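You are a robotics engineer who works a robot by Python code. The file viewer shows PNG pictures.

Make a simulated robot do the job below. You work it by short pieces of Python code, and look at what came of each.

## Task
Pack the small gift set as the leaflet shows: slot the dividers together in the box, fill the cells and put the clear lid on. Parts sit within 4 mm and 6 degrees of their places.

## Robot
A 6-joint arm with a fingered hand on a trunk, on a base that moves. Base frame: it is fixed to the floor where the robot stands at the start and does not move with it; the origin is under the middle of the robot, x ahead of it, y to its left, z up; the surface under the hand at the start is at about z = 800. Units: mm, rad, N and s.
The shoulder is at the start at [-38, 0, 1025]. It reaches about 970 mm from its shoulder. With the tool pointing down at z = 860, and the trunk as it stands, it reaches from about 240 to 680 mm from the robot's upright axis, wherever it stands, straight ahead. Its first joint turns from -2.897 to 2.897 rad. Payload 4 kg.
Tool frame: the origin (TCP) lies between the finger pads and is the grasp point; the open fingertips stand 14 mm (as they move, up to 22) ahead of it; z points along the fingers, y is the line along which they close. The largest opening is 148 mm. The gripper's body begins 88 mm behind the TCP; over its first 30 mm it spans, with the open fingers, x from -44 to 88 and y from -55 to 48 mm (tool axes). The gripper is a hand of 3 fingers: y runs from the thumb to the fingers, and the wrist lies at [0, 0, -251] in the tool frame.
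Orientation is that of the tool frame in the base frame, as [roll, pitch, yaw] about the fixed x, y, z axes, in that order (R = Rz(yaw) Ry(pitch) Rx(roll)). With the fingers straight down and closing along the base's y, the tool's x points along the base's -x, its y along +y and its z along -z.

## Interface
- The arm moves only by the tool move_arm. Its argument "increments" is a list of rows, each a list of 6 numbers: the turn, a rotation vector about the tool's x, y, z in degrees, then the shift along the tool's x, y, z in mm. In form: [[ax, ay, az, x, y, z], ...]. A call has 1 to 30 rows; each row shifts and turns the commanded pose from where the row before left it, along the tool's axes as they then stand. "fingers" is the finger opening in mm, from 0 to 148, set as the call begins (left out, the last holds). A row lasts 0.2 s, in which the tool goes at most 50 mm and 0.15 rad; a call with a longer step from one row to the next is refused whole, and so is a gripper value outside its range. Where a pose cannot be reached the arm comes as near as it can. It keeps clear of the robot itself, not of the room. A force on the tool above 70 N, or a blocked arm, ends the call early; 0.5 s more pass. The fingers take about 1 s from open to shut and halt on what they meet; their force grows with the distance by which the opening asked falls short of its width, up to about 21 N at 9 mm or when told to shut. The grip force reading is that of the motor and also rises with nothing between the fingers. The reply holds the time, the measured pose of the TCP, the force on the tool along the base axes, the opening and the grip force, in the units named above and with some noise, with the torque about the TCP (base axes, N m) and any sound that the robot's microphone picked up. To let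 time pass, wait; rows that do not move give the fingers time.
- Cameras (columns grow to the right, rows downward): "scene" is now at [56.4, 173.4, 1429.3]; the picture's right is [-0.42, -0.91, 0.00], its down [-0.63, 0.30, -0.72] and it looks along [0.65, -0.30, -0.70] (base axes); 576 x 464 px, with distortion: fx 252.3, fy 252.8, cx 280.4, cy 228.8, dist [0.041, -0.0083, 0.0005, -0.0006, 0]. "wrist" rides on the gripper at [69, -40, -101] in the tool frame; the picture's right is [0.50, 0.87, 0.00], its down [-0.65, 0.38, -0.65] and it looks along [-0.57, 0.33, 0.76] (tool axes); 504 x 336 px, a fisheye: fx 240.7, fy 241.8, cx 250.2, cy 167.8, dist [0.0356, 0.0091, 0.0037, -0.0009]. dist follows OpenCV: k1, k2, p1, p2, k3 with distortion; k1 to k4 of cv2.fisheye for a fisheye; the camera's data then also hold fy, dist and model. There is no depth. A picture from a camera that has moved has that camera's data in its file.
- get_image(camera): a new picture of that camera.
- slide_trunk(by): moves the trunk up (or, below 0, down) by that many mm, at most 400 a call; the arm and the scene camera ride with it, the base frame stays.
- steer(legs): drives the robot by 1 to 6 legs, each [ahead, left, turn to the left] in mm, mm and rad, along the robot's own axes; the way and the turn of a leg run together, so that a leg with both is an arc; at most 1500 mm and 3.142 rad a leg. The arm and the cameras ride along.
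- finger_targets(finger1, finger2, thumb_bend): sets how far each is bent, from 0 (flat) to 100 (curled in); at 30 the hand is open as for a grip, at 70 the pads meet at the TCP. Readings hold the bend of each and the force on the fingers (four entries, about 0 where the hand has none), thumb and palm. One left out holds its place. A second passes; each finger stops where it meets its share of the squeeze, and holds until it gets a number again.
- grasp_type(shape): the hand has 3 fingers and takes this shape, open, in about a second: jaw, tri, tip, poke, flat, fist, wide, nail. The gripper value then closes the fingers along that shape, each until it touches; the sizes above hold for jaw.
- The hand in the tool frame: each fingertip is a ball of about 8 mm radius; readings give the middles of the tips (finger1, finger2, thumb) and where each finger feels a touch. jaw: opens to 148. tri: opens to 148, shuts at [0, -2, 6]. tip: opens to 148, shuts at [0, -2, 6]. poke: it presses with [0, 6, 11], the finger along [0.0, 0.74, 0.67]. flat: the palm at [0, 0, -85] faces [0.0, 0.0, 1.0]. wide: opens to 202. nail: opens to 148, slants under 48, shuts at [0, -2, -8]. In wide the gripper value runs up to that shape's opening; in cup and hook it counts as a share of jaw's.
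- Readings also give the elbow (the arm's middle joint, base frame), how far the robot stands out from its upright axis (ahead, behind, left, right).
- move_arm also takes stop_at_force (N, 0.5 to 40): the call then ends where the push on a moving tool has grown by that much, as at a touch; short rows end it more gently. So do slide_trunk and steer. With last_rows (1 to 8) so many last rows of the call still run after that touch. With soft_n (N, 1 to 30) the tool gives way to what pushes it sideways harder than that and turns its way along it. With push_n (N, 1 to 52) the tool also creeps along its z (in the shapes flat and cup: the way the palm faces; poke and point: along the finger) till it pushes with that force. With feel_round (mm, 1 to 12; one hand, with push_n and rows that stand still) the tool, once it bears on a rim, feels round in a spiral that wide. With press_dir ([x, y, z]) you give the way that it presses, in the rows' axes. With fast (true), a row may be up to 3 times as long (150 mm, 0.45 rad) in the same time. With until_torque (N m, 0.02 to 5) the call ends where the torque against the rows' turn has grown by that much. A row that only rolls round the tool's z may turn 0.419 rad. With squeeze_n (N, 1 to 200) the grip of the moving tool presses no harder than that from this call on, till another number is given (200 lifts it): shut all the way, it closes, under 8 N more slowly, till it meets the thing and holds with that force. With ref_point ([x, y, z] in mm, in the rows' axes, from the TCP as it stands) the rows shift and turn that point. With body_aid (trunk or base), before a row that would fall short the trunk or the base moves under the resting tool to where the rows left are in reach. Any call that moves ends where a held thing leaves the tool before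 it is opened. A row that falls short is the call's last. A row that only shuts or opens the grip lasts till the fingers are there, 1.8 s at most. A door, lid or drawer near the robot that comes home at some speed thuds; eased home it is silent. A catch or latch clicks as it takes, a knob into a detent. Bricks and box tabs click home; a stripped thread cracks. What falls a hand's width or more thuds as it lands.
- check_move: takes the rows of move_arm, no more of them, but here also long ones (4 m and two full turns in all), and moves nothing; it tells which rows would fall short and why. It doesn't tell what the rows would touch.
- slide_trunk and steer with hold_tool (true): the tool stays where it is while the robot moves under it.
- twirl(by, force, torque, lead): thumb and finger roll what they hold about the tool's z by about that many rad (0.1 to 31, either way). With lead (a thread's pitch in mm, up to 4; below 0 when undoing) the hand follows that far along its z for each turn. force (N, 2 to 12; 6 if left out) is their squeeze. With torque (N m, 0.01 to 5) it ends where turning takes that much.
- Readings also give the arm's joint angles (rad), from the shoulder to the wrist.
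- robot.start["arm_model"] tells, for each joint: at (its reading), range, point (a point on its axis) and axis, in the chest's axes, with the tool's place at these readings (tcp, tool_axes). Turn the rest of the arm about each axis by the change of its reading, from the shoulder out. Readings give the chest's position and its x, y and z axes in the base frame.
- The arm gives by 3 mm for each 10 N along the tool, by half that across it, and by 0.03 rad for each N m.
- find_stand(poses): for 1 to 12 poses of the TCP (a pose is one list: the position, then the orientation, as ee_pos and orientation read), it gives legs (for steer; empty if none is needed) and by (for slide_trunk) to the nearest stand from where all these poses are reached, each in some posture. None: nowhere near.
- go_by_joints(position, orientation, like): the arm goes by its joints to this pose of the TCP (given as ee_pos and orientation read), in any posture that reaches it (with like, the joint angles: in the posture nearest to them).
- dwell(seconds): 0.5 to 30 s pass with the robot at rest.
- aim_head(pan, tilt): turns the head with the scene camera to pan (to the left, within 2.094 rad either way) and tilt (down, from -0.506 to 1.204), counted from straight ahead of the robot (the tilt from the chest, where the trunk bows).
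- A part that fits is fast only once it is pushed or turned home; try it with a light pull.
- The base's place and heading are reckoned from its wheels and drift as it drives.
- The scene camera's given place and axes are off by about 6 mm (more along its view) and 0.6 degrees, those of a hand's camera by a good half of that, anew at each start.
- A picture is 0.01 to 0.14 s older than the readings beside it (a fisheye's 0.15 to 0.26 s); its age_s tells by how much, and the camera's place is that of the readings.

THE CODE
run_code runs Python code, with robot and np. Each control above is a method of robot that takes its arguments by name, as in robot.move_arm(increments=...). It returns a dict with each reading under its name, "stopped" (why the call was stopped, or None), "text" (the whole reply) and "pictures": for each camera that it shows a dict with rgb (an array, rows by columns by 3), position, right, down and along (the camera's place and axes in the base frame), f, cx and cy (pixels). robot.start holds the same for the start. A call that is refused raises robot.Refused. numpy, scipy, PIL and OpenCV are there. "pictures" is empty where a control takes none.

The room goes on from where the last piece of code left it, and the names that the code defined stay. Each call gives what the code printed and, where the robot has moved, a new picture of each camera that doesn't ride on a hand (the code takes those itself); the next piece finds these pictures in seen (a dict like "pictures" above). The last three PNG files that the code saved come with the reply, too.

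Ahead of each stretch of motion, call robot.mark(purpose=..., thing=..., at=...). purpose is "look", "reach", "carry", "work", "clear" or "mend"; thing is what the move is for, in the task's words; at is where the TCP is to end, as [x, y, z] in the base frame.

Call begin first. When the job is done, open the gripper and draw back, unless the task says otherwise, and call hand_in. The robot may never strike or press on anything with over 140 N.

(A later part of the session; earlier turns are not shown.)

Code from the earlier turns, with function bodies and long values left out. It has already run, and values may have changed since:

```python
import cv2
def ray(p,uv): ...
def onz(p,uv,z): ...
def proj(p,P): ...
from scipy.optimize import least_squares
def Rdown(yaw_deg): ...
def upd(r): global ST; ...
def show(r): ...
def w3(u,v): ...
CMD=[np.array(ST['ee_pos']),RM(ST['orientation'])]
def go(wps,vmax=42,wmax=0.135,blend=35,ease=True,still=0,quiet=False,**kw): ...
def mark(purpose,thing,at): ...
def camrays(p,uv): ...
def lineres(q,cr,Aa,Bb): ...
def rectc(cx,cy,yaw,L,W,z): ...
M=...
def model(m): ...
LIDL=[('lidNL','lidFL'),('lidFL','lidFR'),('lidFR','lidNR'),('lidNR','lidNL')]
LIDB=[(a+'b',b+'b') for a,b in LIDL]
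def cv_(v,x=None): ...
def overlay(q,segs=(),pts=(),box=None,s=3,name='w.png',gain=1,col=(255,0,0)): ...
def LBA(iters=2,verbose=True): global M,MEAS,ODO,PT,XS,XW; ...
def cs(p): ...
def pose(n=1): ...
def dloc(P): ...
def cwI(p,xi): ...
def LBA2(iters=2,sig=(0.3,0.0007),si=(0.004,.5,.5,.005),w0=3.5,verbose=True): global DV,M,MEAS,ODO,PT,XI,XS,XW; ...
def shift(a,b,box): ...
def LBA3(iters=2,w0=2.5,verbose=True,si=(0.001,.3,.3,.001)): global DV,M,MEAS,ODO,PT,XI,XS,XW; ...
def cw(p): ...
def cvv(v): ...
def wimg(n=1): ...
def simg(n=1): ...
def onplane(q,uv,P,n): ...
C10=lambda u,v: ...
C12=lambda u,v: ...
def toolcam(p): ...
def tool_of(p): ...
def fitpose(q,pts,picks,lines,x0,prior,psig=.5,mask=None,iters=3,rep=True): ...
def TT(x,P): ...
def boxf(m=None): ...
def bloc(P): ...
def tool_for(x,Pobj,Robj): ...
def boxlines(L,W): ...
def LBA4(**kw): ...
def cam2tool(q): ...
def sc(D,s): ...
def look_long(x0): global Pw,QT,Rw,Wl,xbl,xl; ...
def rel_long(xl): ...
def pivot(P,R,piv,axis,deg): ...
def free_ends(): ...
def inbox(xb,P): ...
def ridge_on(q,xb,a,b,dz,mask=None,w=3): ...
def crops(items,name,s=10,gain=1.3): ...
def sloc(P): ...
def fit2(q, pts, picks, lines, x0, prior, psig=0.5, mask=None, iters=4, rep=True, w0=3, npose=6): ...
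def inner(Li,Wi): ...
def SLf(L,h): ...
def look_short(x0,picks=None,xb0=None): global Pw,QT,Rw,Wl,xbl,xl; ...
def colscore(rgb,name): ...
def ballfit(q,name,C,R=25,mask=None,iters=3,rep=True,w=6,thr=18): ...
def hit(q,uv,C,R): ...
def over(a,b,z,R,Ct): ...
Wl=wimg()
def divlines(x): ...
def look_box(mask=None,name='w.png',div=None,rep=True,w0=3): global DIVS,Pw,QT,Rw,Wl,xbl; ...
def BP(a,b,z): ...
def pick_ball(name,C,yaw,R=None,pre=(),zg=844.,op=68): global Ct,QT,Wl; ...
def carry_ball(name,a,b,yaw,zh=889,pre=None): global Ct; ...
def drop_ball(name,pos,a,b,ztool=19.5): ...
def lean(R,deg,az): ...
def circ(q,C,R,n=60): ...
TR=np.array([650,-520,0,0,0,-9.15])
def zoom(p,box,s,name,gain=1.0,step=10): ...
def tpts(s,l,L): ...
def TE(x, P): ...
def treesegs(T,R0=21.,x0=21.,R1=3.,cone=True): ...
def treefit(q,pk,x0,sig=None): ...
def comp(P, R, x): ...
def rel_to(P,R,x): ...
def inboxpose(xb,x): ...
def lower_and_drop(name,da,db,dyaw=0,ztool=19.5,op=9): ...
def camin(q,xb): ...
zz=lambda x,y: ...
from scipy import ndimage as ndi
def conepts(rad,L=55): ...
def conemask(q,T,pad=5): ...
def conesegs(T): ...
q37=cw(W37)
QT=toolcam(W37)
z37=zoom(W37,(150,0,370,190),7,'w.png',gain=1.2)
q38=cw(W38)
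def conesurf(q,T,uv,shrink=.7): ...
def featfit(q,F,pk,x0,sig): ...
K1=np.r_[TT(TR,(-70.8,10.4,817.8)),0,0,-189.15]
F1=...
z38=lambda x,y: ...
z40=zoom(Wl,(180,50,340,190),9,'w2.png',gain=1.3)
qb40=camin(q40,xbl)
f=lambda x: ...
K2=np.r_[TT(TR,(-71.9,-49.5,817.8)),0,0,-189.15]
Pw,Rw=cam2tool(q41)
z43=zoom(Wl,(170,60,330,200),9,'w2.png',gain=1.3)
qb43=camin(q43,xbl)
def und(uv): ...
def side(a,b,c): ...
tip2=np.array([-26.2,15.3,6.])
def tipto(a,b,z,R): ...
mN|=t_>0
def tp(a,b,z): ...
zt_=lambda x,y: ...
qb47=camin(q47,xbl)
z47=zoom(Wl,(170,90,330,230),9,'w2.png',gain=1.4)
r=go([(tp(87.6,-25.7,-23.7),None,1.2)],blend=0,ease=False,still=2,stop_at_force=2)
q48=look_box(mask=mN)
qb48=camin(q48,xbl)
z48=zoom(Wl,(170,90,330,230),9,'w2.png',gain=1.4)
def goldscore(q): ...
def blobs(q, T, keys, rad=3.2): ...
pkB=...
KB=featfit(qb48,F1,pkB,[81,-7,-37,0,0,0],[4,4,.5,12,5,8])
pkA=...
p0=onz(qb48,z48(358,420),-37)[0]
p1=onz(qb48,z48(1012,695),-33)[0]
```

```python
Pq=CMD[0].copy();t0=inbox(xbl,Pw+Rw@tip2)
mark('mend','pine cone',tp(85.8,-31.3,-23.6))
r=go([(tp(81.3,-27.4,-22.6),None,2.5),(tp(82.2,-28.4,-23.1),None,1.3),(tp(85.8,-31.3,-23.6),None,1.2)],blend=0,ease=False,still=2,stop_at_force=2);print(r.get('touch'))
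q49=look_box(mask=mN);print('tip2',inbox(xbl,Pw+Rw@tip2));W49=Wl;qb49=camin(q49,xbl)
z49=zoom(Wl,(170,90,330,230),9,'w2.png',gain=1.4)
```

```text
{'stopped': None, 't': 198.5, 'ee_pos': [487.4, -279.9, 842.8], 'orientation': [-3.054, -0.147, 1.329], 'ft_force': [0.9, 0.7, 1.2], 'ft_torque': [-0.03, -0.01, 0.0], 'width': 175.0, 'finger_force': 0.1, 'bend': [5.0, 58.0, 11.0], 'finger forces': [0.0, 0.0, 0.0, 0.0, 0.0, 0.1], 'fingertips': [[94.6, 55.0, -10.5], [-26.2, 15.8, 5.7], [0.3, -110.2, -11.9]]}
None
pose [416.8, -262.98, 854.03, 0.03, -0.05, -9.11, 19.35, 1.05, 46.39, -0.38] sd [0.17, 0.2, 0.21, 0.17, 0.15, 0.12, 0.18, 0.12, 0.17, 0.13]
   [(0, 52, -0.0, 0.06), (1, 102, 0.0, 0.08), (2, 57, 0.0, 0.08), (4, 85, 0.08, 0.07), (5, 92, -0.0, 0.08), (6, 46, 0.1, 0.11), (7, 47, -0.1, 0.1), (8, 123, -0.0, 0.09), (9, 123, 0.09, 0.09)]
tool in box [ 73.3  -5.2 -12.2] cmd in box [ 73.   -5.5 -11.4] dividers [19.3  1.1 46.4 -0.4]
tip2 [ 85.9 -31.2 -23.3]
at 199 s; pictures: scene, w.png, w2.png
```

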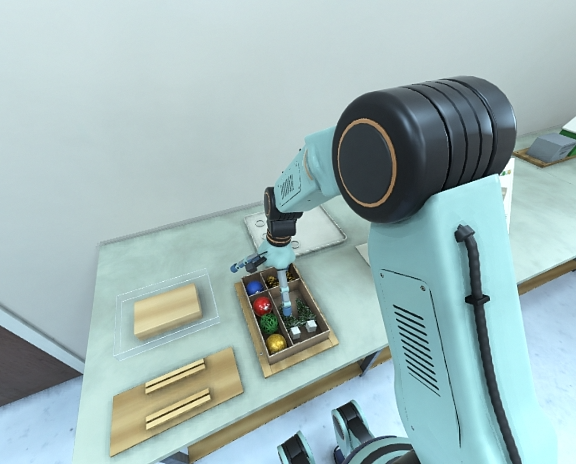

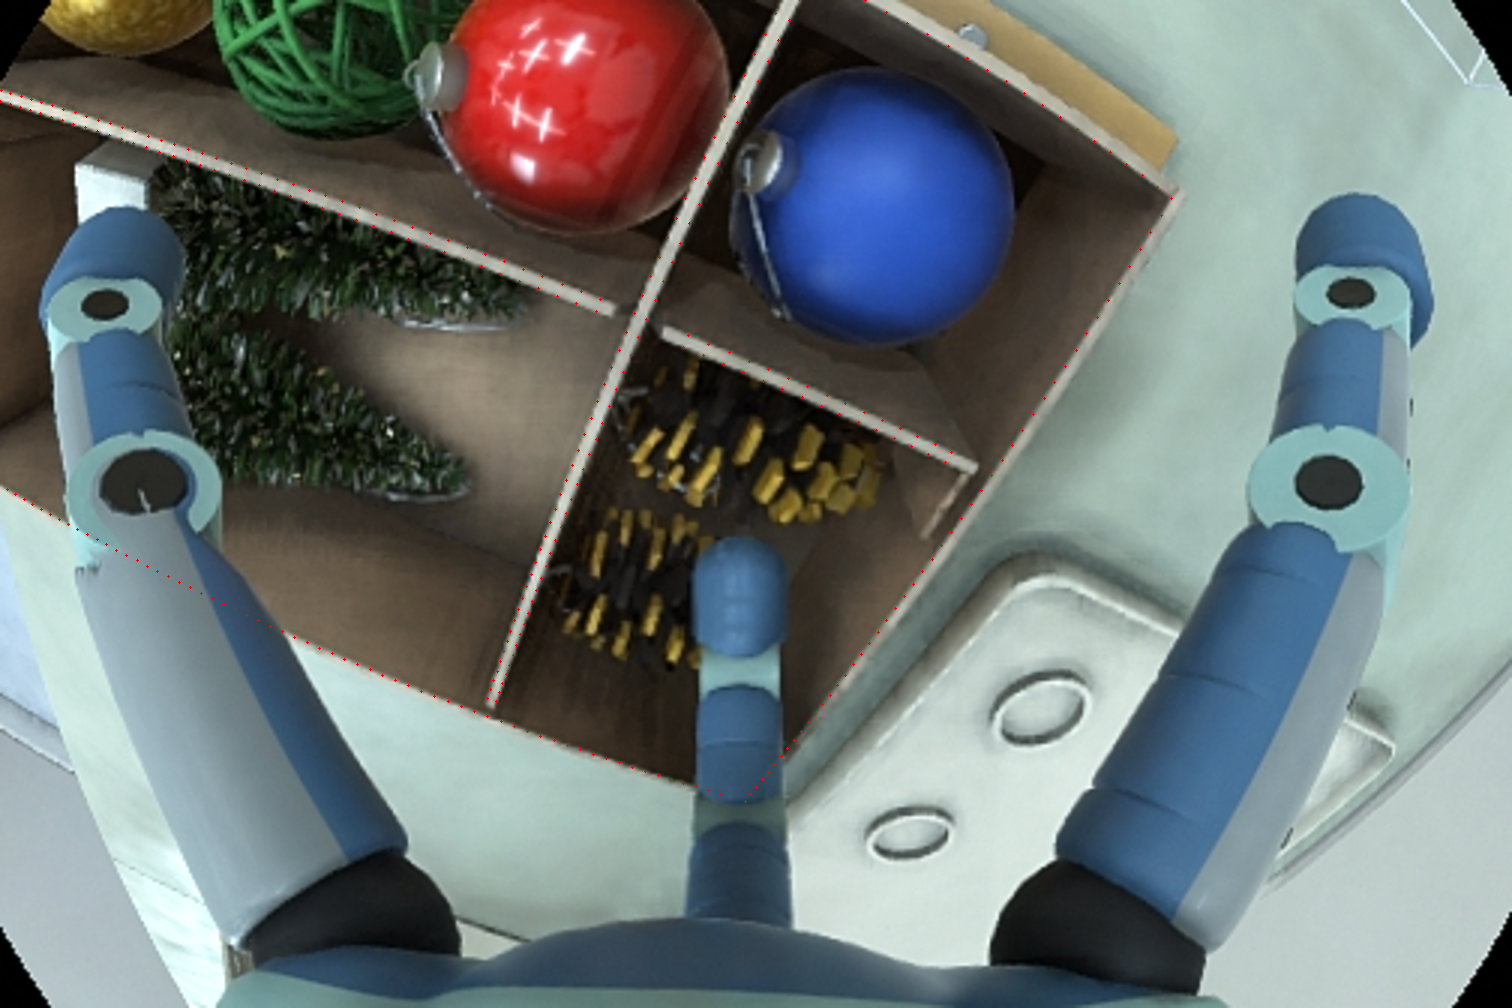

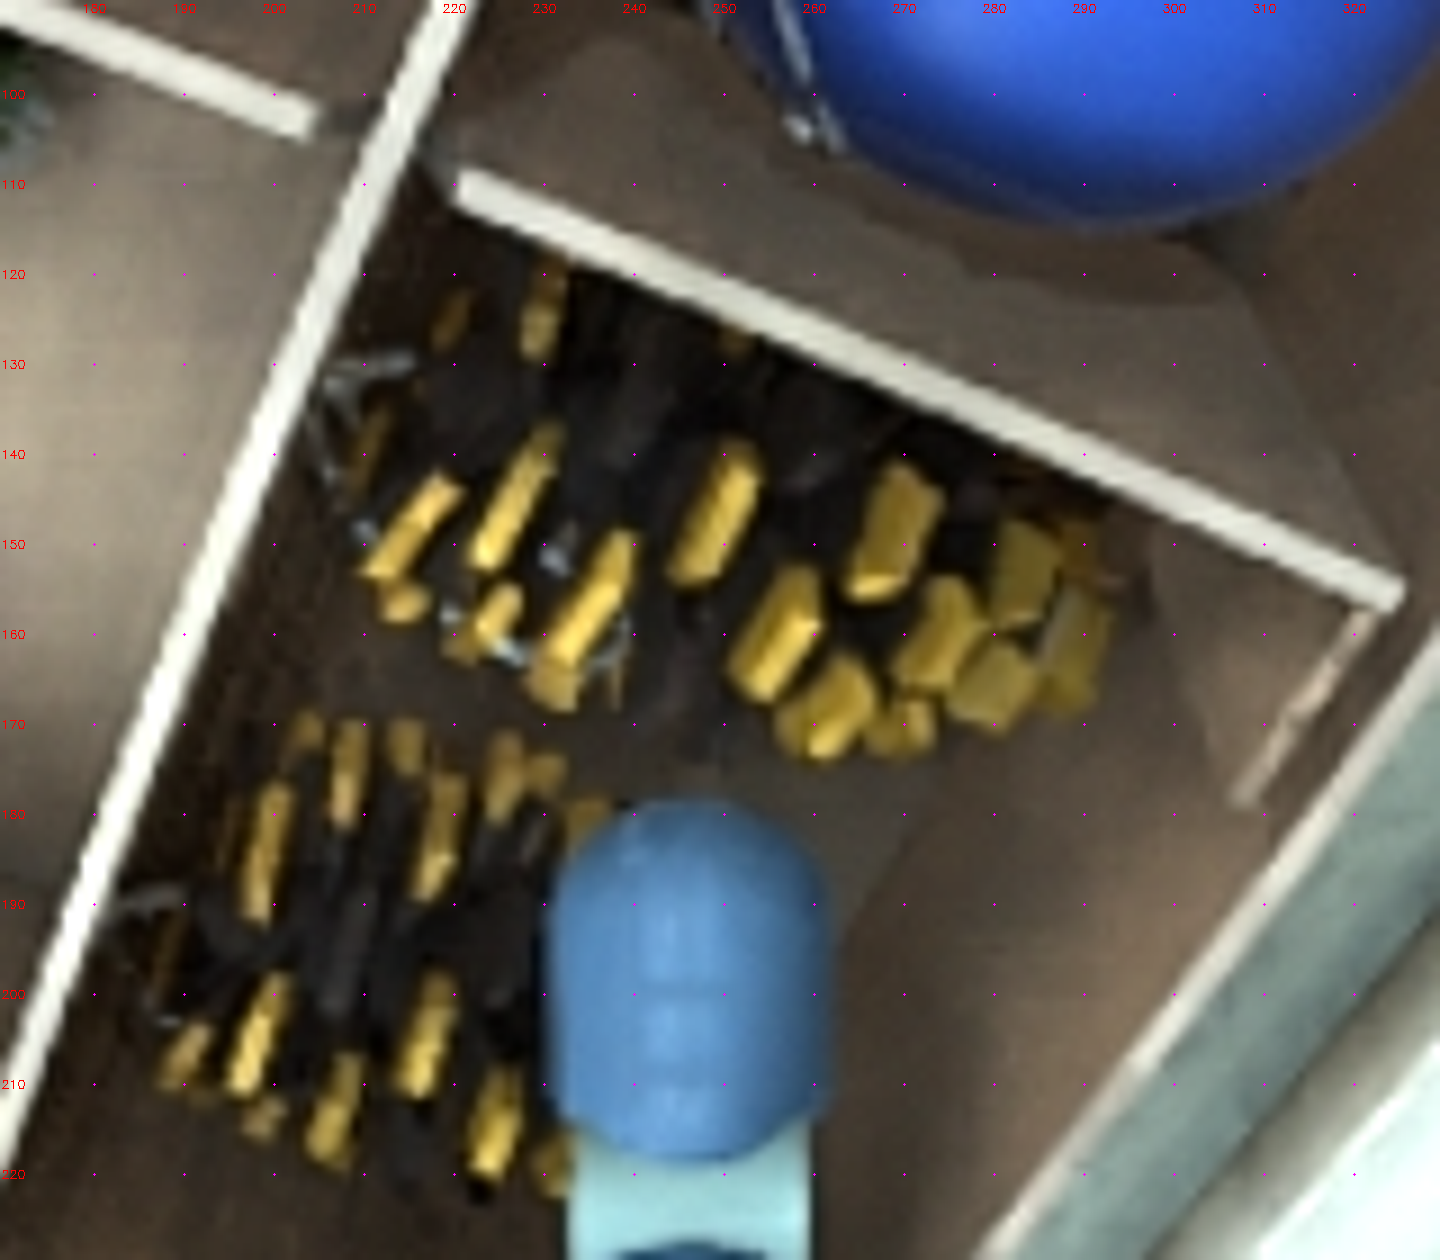

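```python
pkB={k:z49(*v) for k,v in dict(B=(517,498),C=(717,513),D=(893,533),F=(410,528),G=(590,598),H=(777,633),I=(1073,652)).items()}
KB=featfit(qb49,F1,pkB,[81,-5,-37,0,0,0],[4,4,.5,12,5,8])
pkA={k:z49(*v) for k,v in dict(A=(268,852),B=(258,1035),C=(428,1037),E=(440,838),F=(185,1055),G=(337,1110),H=(497,1123)).items()}
KA2=featfit(qb49,F1,pkA,[80,-51,-37,0,0,3],[4,4,.5,12,5,8])
print('A wire',onz(qb49,z49(185,893),-37)[0])
```

```text
fit [ 80.2  -3.4 -37.2   5.5  -0.5   0.2] res [-0.5 -0.4 -0.1  0.5  0.6 -0.3  0.2 -0.1 -1.3  1.6  0.9 -0.2 -0.1  0.1]
fit [ 79.6 -51.4 -37.2   0.9  -0.1   5.5] res [-0.3  0.  -0.1 -0.2 -0.2  0.5  0.8 -0.8  0.2 -0.  -0.9  1.   0.5 -0.1]
A wire [ 52.4 -55.9 -37. ]
at 199 s; pictures: none, as the robot has not moved
```

```python
Pq=CMD[0].copy();t0=inbox(xbl,Pw+Rw@tip2)
mark('mend','pine cone',tp(87,-33.3,-23.3))
r=go([(tp(87,-33.3,-23.3),None,1.2)],blend=0,ease=False,still=2,stop_at_force=2);print(r.get('touch'))
q50=look_box(mask=mN);print('tip2',inbox(xbl,Pw+Rw@tip2));W50=Wl;qb50=camin(q50,xbl)
z50=zoom(Wl,(170,90,330,230),9,'w2.png',gain=1.4)
```

```text
{'stopped': None, 't': 199.7, 'ee_pos': [489.6, -282.6, 841.7], 'orientation': [-3.054, -0.147, 1.329], 'ft_force': [-0.7, -0.4, 0.6], 'ft_torque': [0.0, 0.01, -0.03], 'width': 175.0, 'finger_force': 0.0, 'bend': [5.0, 58.0, 11.0], 'finger forces': [0.1, 0.2, 0.0, 0.1, 0.1, 0.0], 'fingertips': [[94.6, 55.0, -10.5], [-26.2, 15.8, 5.7], [0.3, -110.2, -11.9]]}
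None
pose [416.4, -262.42, 854.78, 0.05, -0.05, -9.19, 19.28, 1.08, 46.25, -0.36] sd [0.17, 0.23, 0.21, 0.18, 0.15, 0.12, 0.2, 0.12, 0.17, 0.14]
   [(0, 45, -0.0, 0.06), (1, 103, -0.0, 0.13), (2, 58, 0.0, 0.09), (4, 93, 0.0, 0.13), (5, 99, -0.08, 0.07), (6, 47, 0.1, 0.08), (7, 47, -0.1, 0.09), (8, 121, -0.1, 0.1), (9, 122, 0.09, 0.09)]
tool in box [ 74.3  -7.8 -12.2] cmd in box [ 74.6  -8.  -12.2] dividers [19.3  1.1 46.2 -0.4]
tip2 [ 86.9 -33.8 -23.2]
at 200 s; pictures: scene, w.png, w2.png
```

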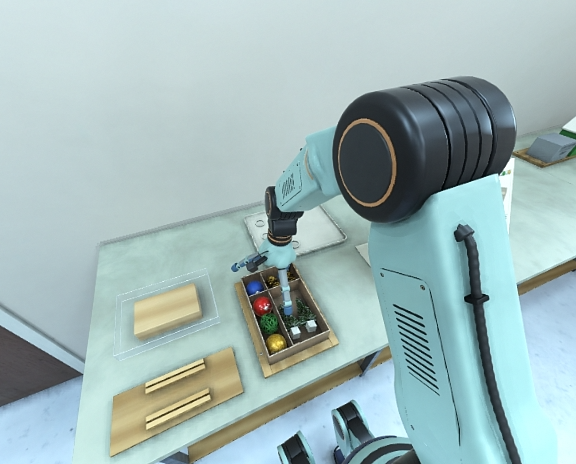

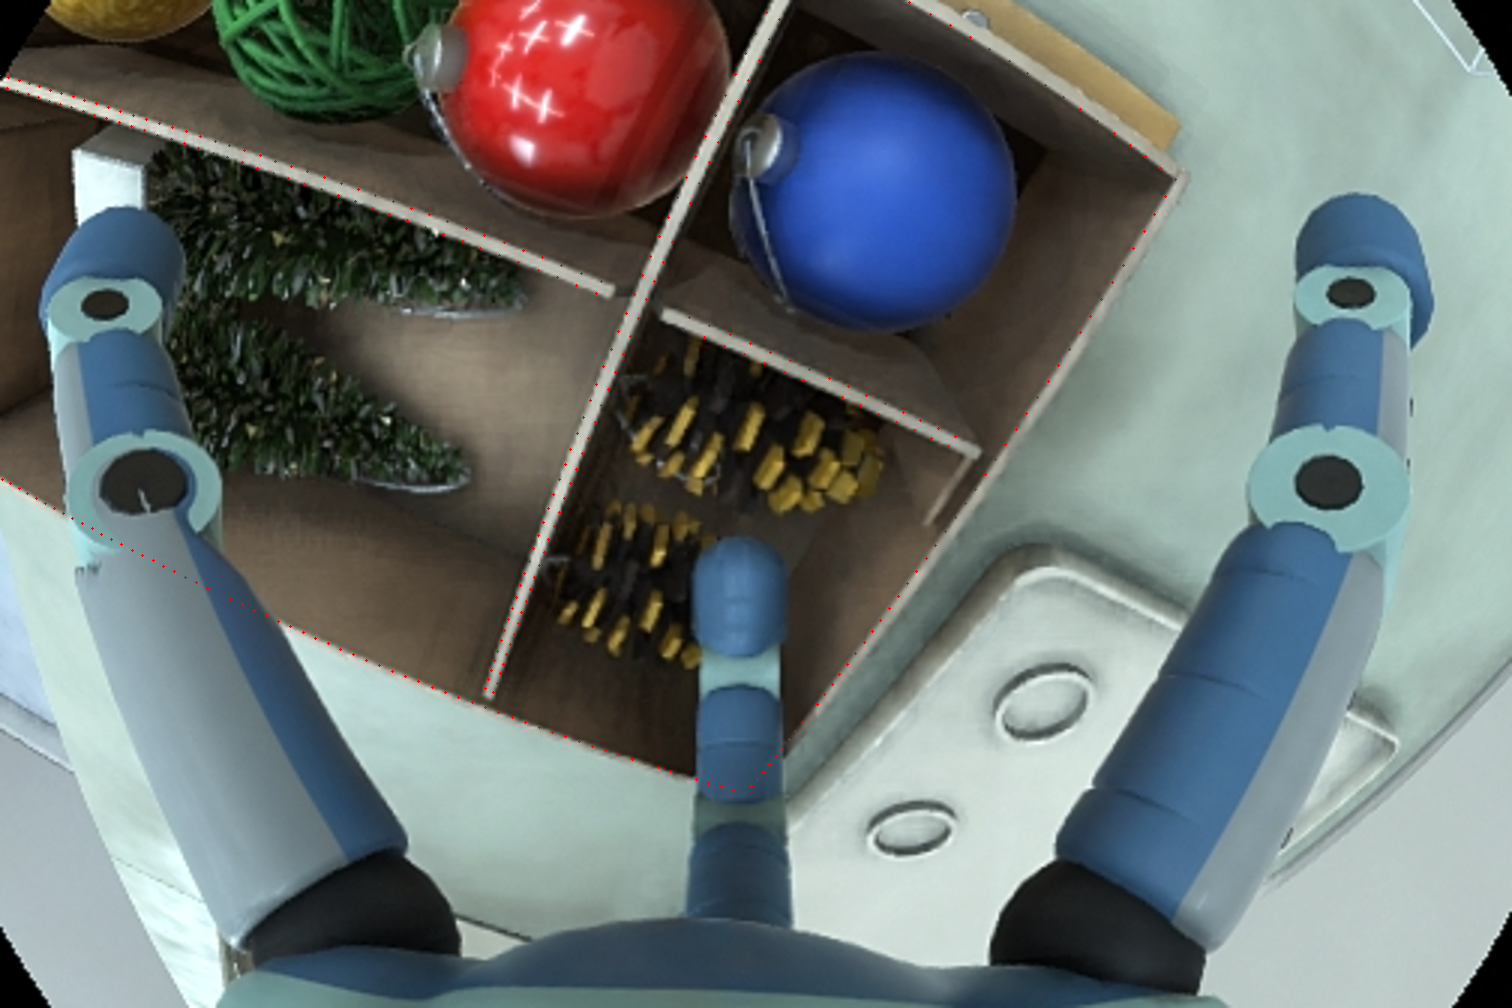

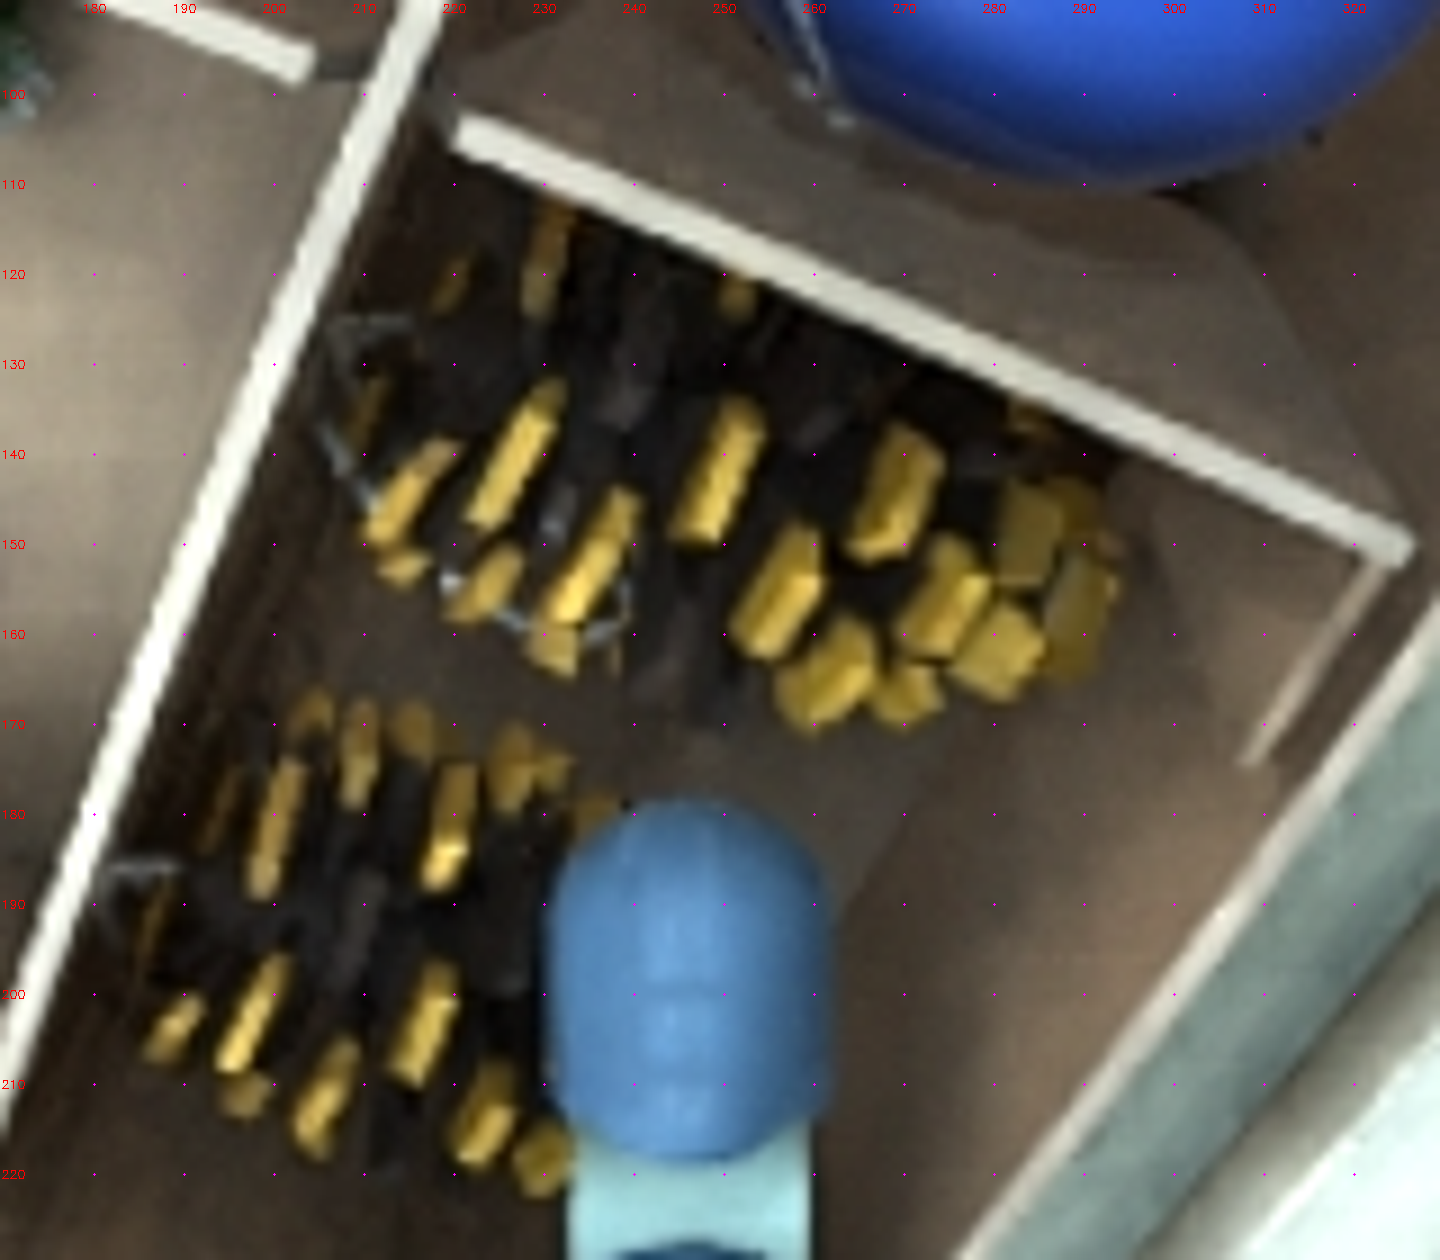

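```python
pkA={k:z50(*v) for k,v in dict(A=(277,828),B=(255,1013),C=(425,1025),E=(450,826),F=(174,1028),G=(327,1100),H=(485,1117)).items()}
KA2=featfit(qb50,F1,pkA,[80,-52,-37,0,0,1],[4,4,.5,12,5,8])
print('A wire',onz(qb50,z50(178,868),-37)[0])
print(M if isinstance(M,dict) else type(M));print({k:v for k,v in PT.items() if 'lid' in k} if isinstance(PT,dict) else PT)
print(LIDL,LIDB)
S=simg();zs=zoom(S,(100,255,235,370),10,'s.png')
for nm_ in ('W0','W1','W3','W4','W5','W6','W7','W13','W14'):
    p_=globals()[nm_];uv=proj(cw(p_),[567.5,-15,842])[0];print(nm_,np.round(p_['position']),uv.round())
```

```text
fit [ 79.9 -54.2 -37.1  -0.5  -0.7   0.8] res [-0.2  0.1 -0.2 -0.3 -0.2  0.4  1.  -0.6  0.2  0.1 -1.2  0.3  0.7 -0.1]
A wire [ 52.2 -56.4 -37. ]
{'bx': 416.2, 'by': -264.2, 'byaw': -9.13, 'bL': np.float64(217.41647138037058), 'bW': np.float64(149.54995019804446), 'bz': 853.2, 'lx': np.float64(567.5711519859614), 'ly': np.float64(-14.80889418987394), 'lyaw': np.float64(-9.27904626205242), 'lL': np.float64(158.12389181599949), 'lW': np.float64(226.15163284238193), 'lz': np.float64(841.4970663440444), 'lzb': np.float64(812.6471621668464), 'gx': np.float64(408.9513649566673), 'gy': np.float64(10.218685337792285), 'gyaw': np.float64(-9.077696404257097), 'gL': np.float64(212.26519064944037), 'gz': np.float64(855.9341079285423), 'sx': np.float64(347.5885316210213), 'sy': np.float64(19.557898251080868), 'syaw': np.float64(-9.270676381638872), 'sL': np.float64(145.00456606121858)}
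{'lidFL': array([663.8,  84. , 841.5]), 'lidFLb': array([663.8,  84. , 812.6]), 'lidFR': array([ 627.4, -139.2,  841.5]), 'lidFRb': array([ 627.4, -139.2,  812.6]), 'lidNL': array([507.8, 109.5, 841.5]), 'lidNLb': array([507.8, 109.5, 812.6]), 'lidNR': array([ 471.3, -113.7,  841.5]), 'lidNRb': array([ 471.3, -113.7,  812.6])}
[('lidNL', 'lidFL'), ('lidFL', 'lidFR'), ('lidFR', 'lidNR'), ('lidNR', 'lidNL')] [('lidNLb', 'lidFLb'), ('lidFLb', 'lidFRb'), ('lidFRb', 'lidNRb'), ('lidNRb', 'lidNLb')]
W0 [ 191. -371. 1229.] [295. 217.]
W1 [ 213. -654. 1229.] [392. 226.]
W3 [ 358. -113. 1084.] [459.  14.]
W4 [ 381.  106. 1065.] [353. 162.]
W5 [385.  81. 946.] [404. 227.]
W6 [385.  80. 946.] [404. 227.]
W7 [384.  81. 990.] [386. 192.]
W13 [318.  75. 985.] [430. 203.]
W14 [318.  74. 945.] [447. 232.]
at 200 s; pictures: s.png
```

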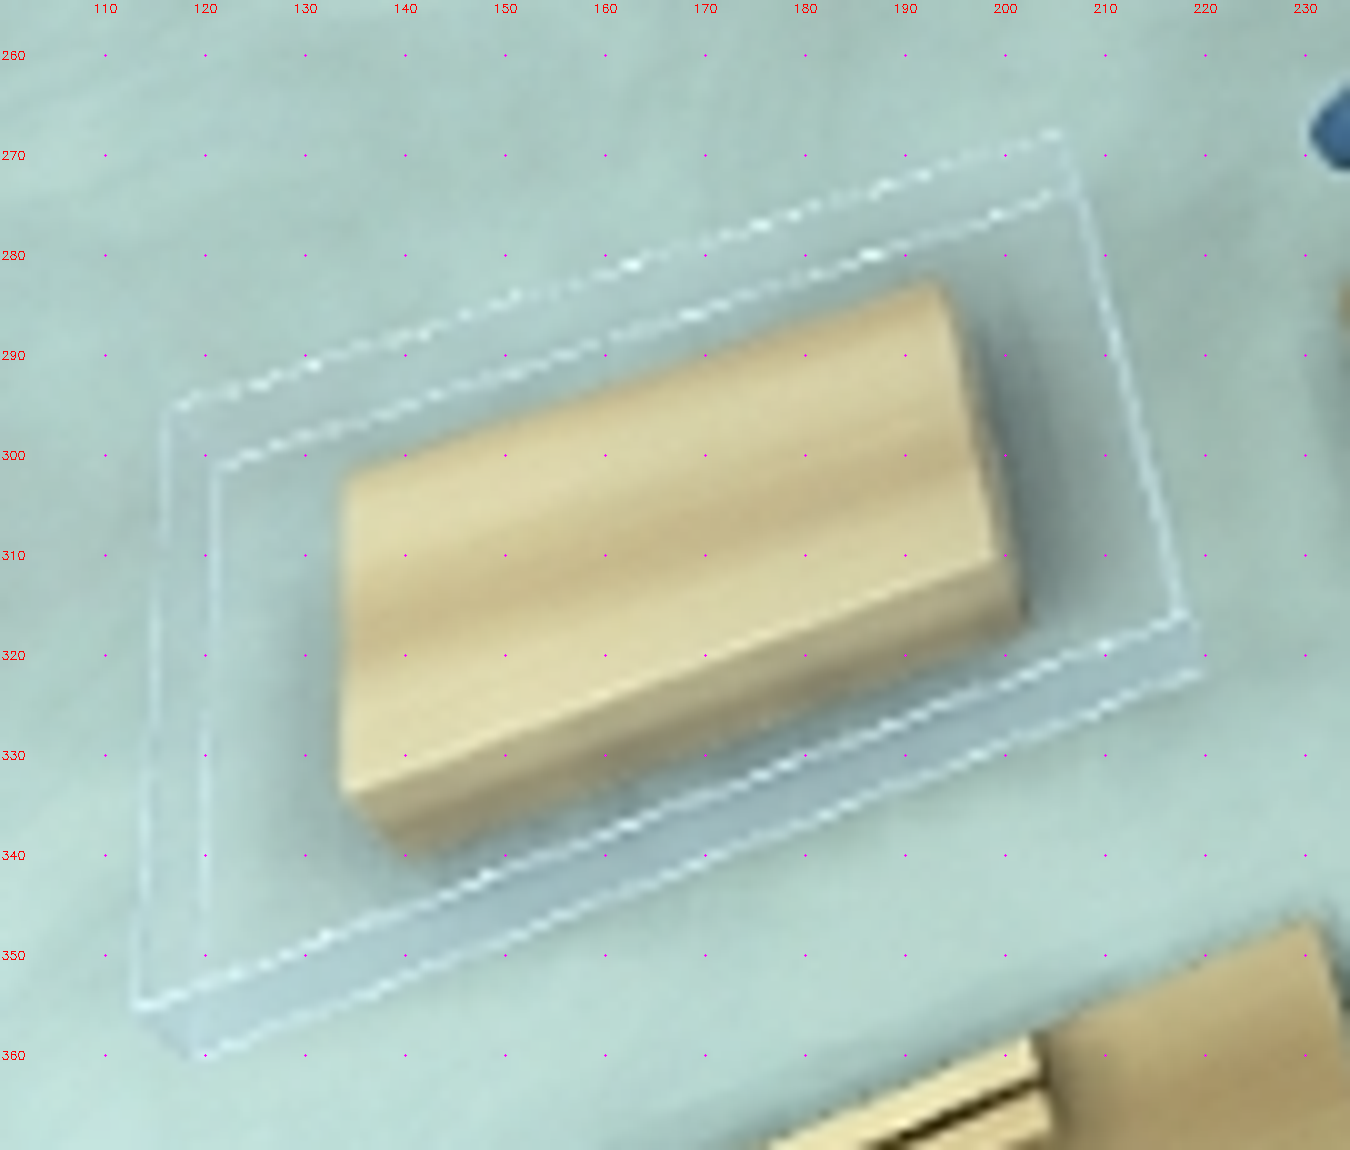

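```python
Pq=CMD[0].copy();t0=inbox(xbl,Pw+Rw@tip2)
# joint places of the wide-open finger, from the last picture
for nm_,azd,uvs in (('f1',30,[(1350,293),(1328,483)]),('thumb',270,[(104,302),(143,481)])):
    u_=np.array([np.cos(np.radians(azd)),np.sin(np.radians(azd)),0]);n_=np.cross([0,0,1],u_);n_*=np.sign(n_@QT['position'])
    for uv in uvs:
        d=ray(QT,w3(*uv))[0];o=np.array(QT['position']);p=o+d*(10-o@n_)/(d@n_);print(nm_,(p@u_).round(1),p[2].round(1))
Pu=BP(70,0,892)
mark('clear','pine cone',Pu)
r=go([(tp(85.5,-30.5,-21),None,2.5),(tp(84,-30,0),None,9),(Pu,Rdown(-96),14)],blend=8,ease=False,quiet=True);print(r['stopped'],r['ee_pos'])
mark('reach','clear lid',[564,-35,825])
r=upd(robot.grasp_type(shape='wide'));show(r)
mW=np.zeros((336,504),np.uint8);cv2.fillPoly(mW,np.array([[(10,60),(70,60),(85,190),(160,290),(160,336),(0,336)],[(425,55),(504,55),(504,336),(330,336),(345,270),(410,170)]]).astype(np.int32),1);mW=mW>0;mW[275:,215:280]=True;mW[300:]=True
q51=look_box(mask=mW);W51=Wl;qb51=camin(q51,xbl)
z51=zoom(Wl,(190,80,330,200),10,'w2.png',gain=1.4)
```

```text
f1 96.0 -30.2
f1 75.2 -55.2
thumb 97.9 -32.0
thumb 74.7 -54.4
None [487.4, -274.4, 890.2]
{'stopped': None, 't': 202.5, 'ee_pos': [488.0, -274.1, 890.5], 'orientation': [3.137, 0.0, 1.458], 'ft_force': [-0.1, -0.2, 0.4], 'ft_torque': [-0.01, -0.02, -0.01], 'width': 202.1, 'finger_force': 0.1, 'bend': [5.0, 6.0, 0.0], 'finger forces': [0.0, 0.1, 0.1, 0.0, 0.1, 0.1], 'fingertips': [[94.5, 54.7, -12.0], [-93.9, 53.6, -10.0], [0.1, -109.6, -12.9]]}
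pose [417.5, -263.22, 853.45, -0.05, -0.06, -9.09, 19.29, 1.04, 46.41, -0.47] sd [0.2, 0.14, 0.11, 0.15, 0.13, 0.11, 0.13, 0.11, 0.19, 0.12]
   [(0, 51, -0.1, 0.11), (1, 89, 0.1, 0.2), (2, 85, -0.1, 0.14), (3, 28, 0.08, 0.12), (4, 89, 0.08, 0.06), (5, 86, -0.09, 0.07), (6, 33, 0.11, 0.09), (7, 33, -0.1, 0.06), (8, 93, -0.09, 0.07), (9, 93, 0.1, 0.07)]
tool in box [70.4  0.2 36.8] cmd in box [69.4 -0.9 38.5] dividers [19.3  1.  46.4 -0.5]
at 202 s; pictures: scene, w.png, w2.png
```

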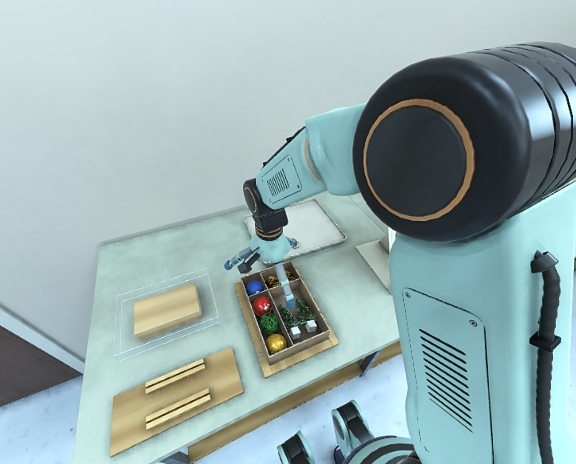

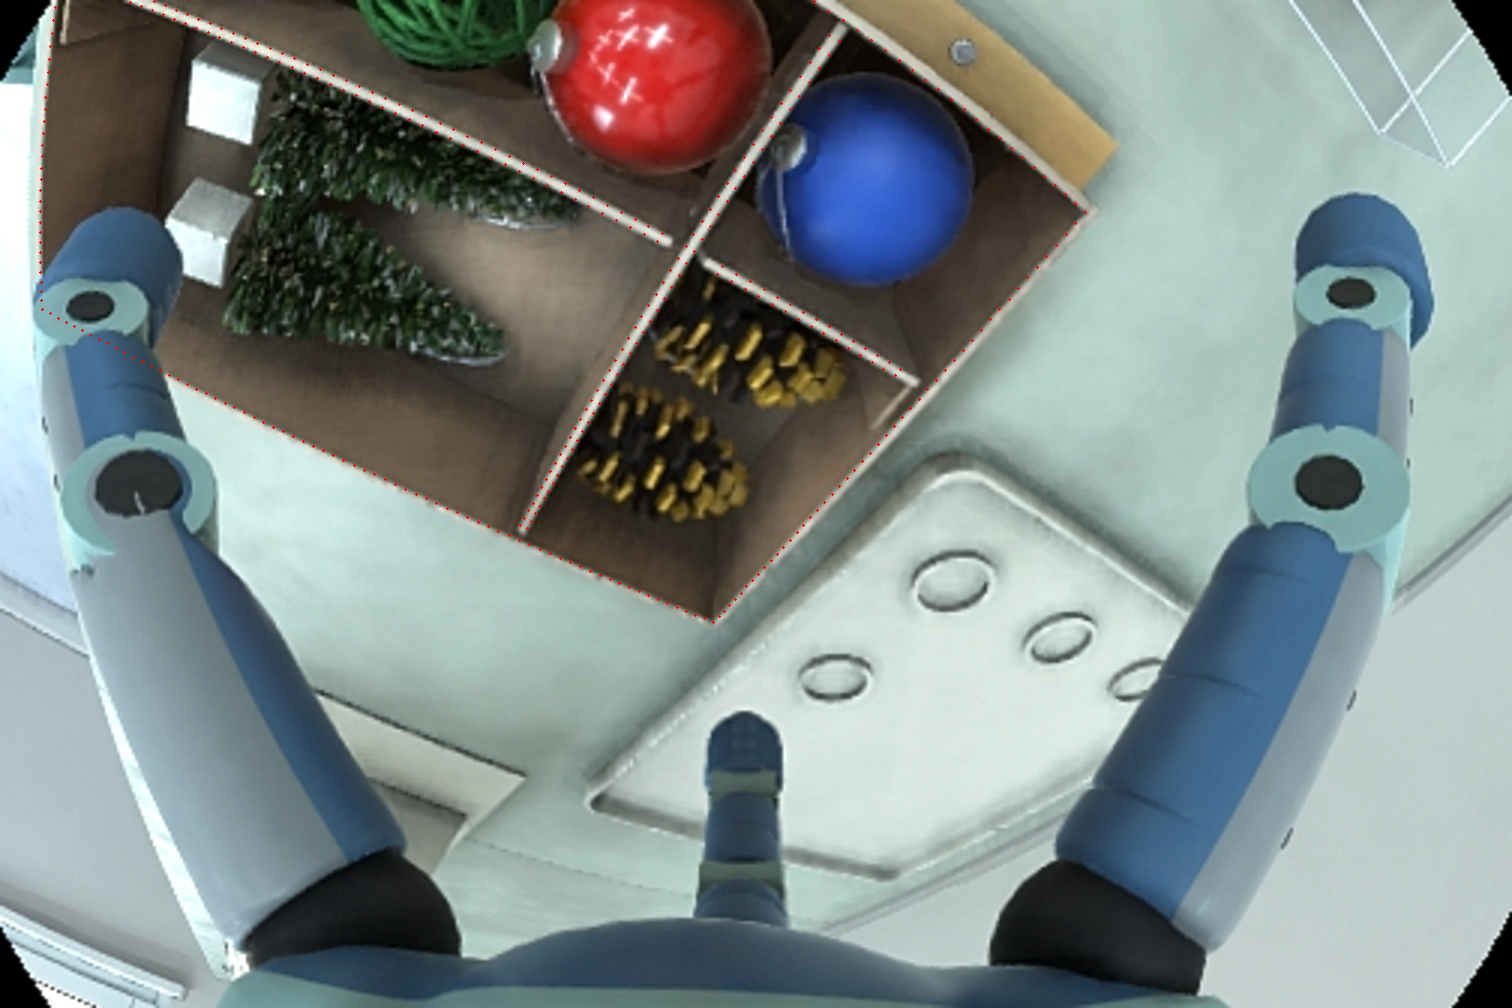

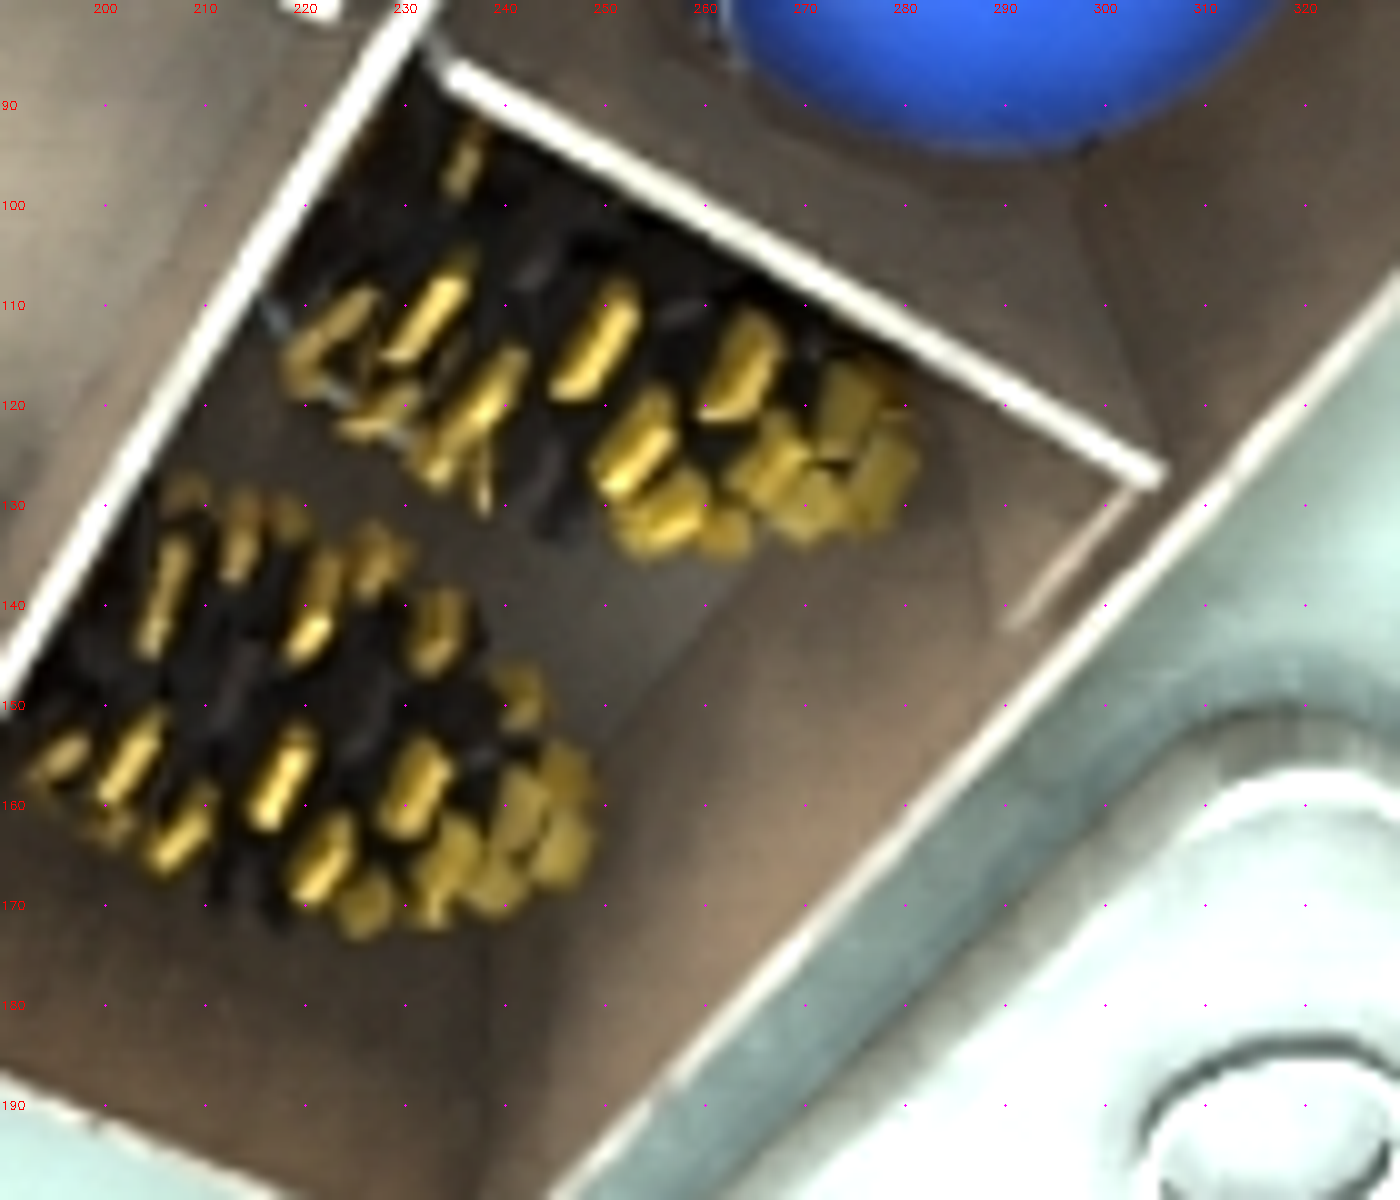

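```python
def pks(z,**kw): return {k:z(*v) for k,v in kw.items()}
OB=[('t1',q37,pks(z37,A=(613,688),B=(585,828),C=(720,848),D=(835,862),E=(752,695),F=(510,848),G=(622,908),H=(758,925))),
('t2',q38,pks(zt_,A=(465,212),B=(432,443),C=(677,495),D=(848,560),F=(272,487),G=(500,590),H=(718,660))),
('t2',q37,pks(z37,A=(978,130),B=(952,272),C=(1103,310),D=(1222,350),F=(855,302),G=(995,365),H=(1130,408))),
('A0',qb40,pks(z40,A=(611,472),B=(578,652),C=(745,674),D=(890,688),E=(782,482),F=(482,674),G=(636,735),H=(790,770))),
('A0',qb43,pks(z43,A=(496,828),B=(473,990),C=(618,997),D=(752,992),E=(644,828),F=(400,1000),G=(530,1055))),
('B0',qb43,pks(z43,B=(657,635),C=(825,635),D=(965,640),F=(573,665),G=(717,730),H=(877,730))),
('A1',qb47,pks(z47,A=(270,885),B=(264,1067),C=(435,1062),E=(442,850),F=(193,1085),G=(343,1135),H=(503,1147))),
('A1',qb48,pks(z48,A=(218,895),B=(213,1075),C=(378,1075),E=(387,876),F=(143,1098),G=(292,1142),H=(452,1158))),
('B2',qb48,pks(z48,B=(455,552),C=(650,570),D=(827,587),F=(350,587),G=(525,655),H=(713,685))),
('B2',qb49,pks(z49,B=(517,498),C=(717,513),D=(893,533),F=(410,528),G=(590,598),H=(777,633))),
('B2',qb50,pks(z50,B=(517,453),C=(720,470),D=(895,492),F=(410,490),G=(592,557),H=(778,593))),
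('B2',qb51,pks(z51,B=(432,305),C=(597,342),D=(740,366),F=(335,328),G=(483,403),H=(635,441))),
('A2',qb50,pks(z50,A=(277,828),B=(255,1013),C=(425,1025),E=(450,826),F=(174,1028),G=(327,1100),H=(485,1117))),
('A3',qb51,pks(z51,A=(164,597),B=(134,757),C=(284,779),D=(420,789),E=(318,606),F=(62,757),G=(183,833),H=(324,863)))]
sts=['t1','t2','A0','B0','A1','B2','A2','A3'];ks='ABCDEFGH'
ini={'t1':[K1[0],K1[1],K1[5]],'t2':[K2[0],K2[1],K2[5]],'A0':[81,-50,0],'B0':[81,-11,3],'A1':[79,-50,7],'B2':[80,-4,0],'A2':[80,-54,0],'A3':[80,-54,0]}
def f(x):
    Fx=x[:24].reshape(8,3);res=[]
    for st,q_,pk in OB:
        i=24+3*sts.index(st);T=np.r_[x[i:i+2],(x[-2] if st[0]=='t' else x[-1]),0,0,x[i+2]]
        res.append((proj(q_,TE(T,[Fx[ks.index(k)] for k in pk]))-np.array(list(pk.values()))).ravel()/.4)
    res.append((Fx-np.array([F1[k] for k in ks])).ravel()/1.5);res.append([(x[-2]-817.8)/.7]);return np.concatenate(res)
x0=np.r_[np.ravel([F1[k] for k in ks]),np.ravel([ini[s_] for s_ in sts]),817.8,-37]
s=least_squares(f,x0,loss='soft_l1');x=s.x;print(np.std(s.fun),x[-2:])
for j,st in enumerate(sts):
    v=x[24+3*j:27+3*j];print(st,v if st[0]!='t' else (inbox(TR,np.r_[v[:2],818]),v[2]+189.15))
FB={k:x[3*i:3*i+3] for i,k in enumerate(ks)}
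T_=np.r_[x[27:29],x[-2],0,0,x[29]];overlay(q38,conesegs(T_)+[(TE(T_,(-32,0,0)),TE(T_,(32,0,0)))],box=(240,0,380,120),s=8,name='w2.png')
TA_=np.r_[x[45:47],x[-1],0,0,x[47]];TB_=np.r_[x[39:41],x[-1],0,0,x[41]]
overlay(qb51,conesegs(TA_)+conesegs(TB_),box=(180,80,320,200),s=9,name='w.png',gain=1.6)
```

```text
0.8983351263230765 [820.8 -37.9]
t1 (array([-69.9,   8.7, 818. ]), np.float64(-0.6539026230114473))
t2 (array([-71. , -49.6, 818. ]), np.float64(-0.8925942817312205))
A0 [ 81.4 -51.   -1.2]
B0 [ 81.1 -10.7   2.8]
A1 [ 79.6 -51.    6.6]
B2 [80.1 -5.3 -1.5]
A2 [ 79.7 -54.2   0.2]
A3 [ 79.7 -54.2   0.3]
at 202 s; pictures: w2.png, w.png
```

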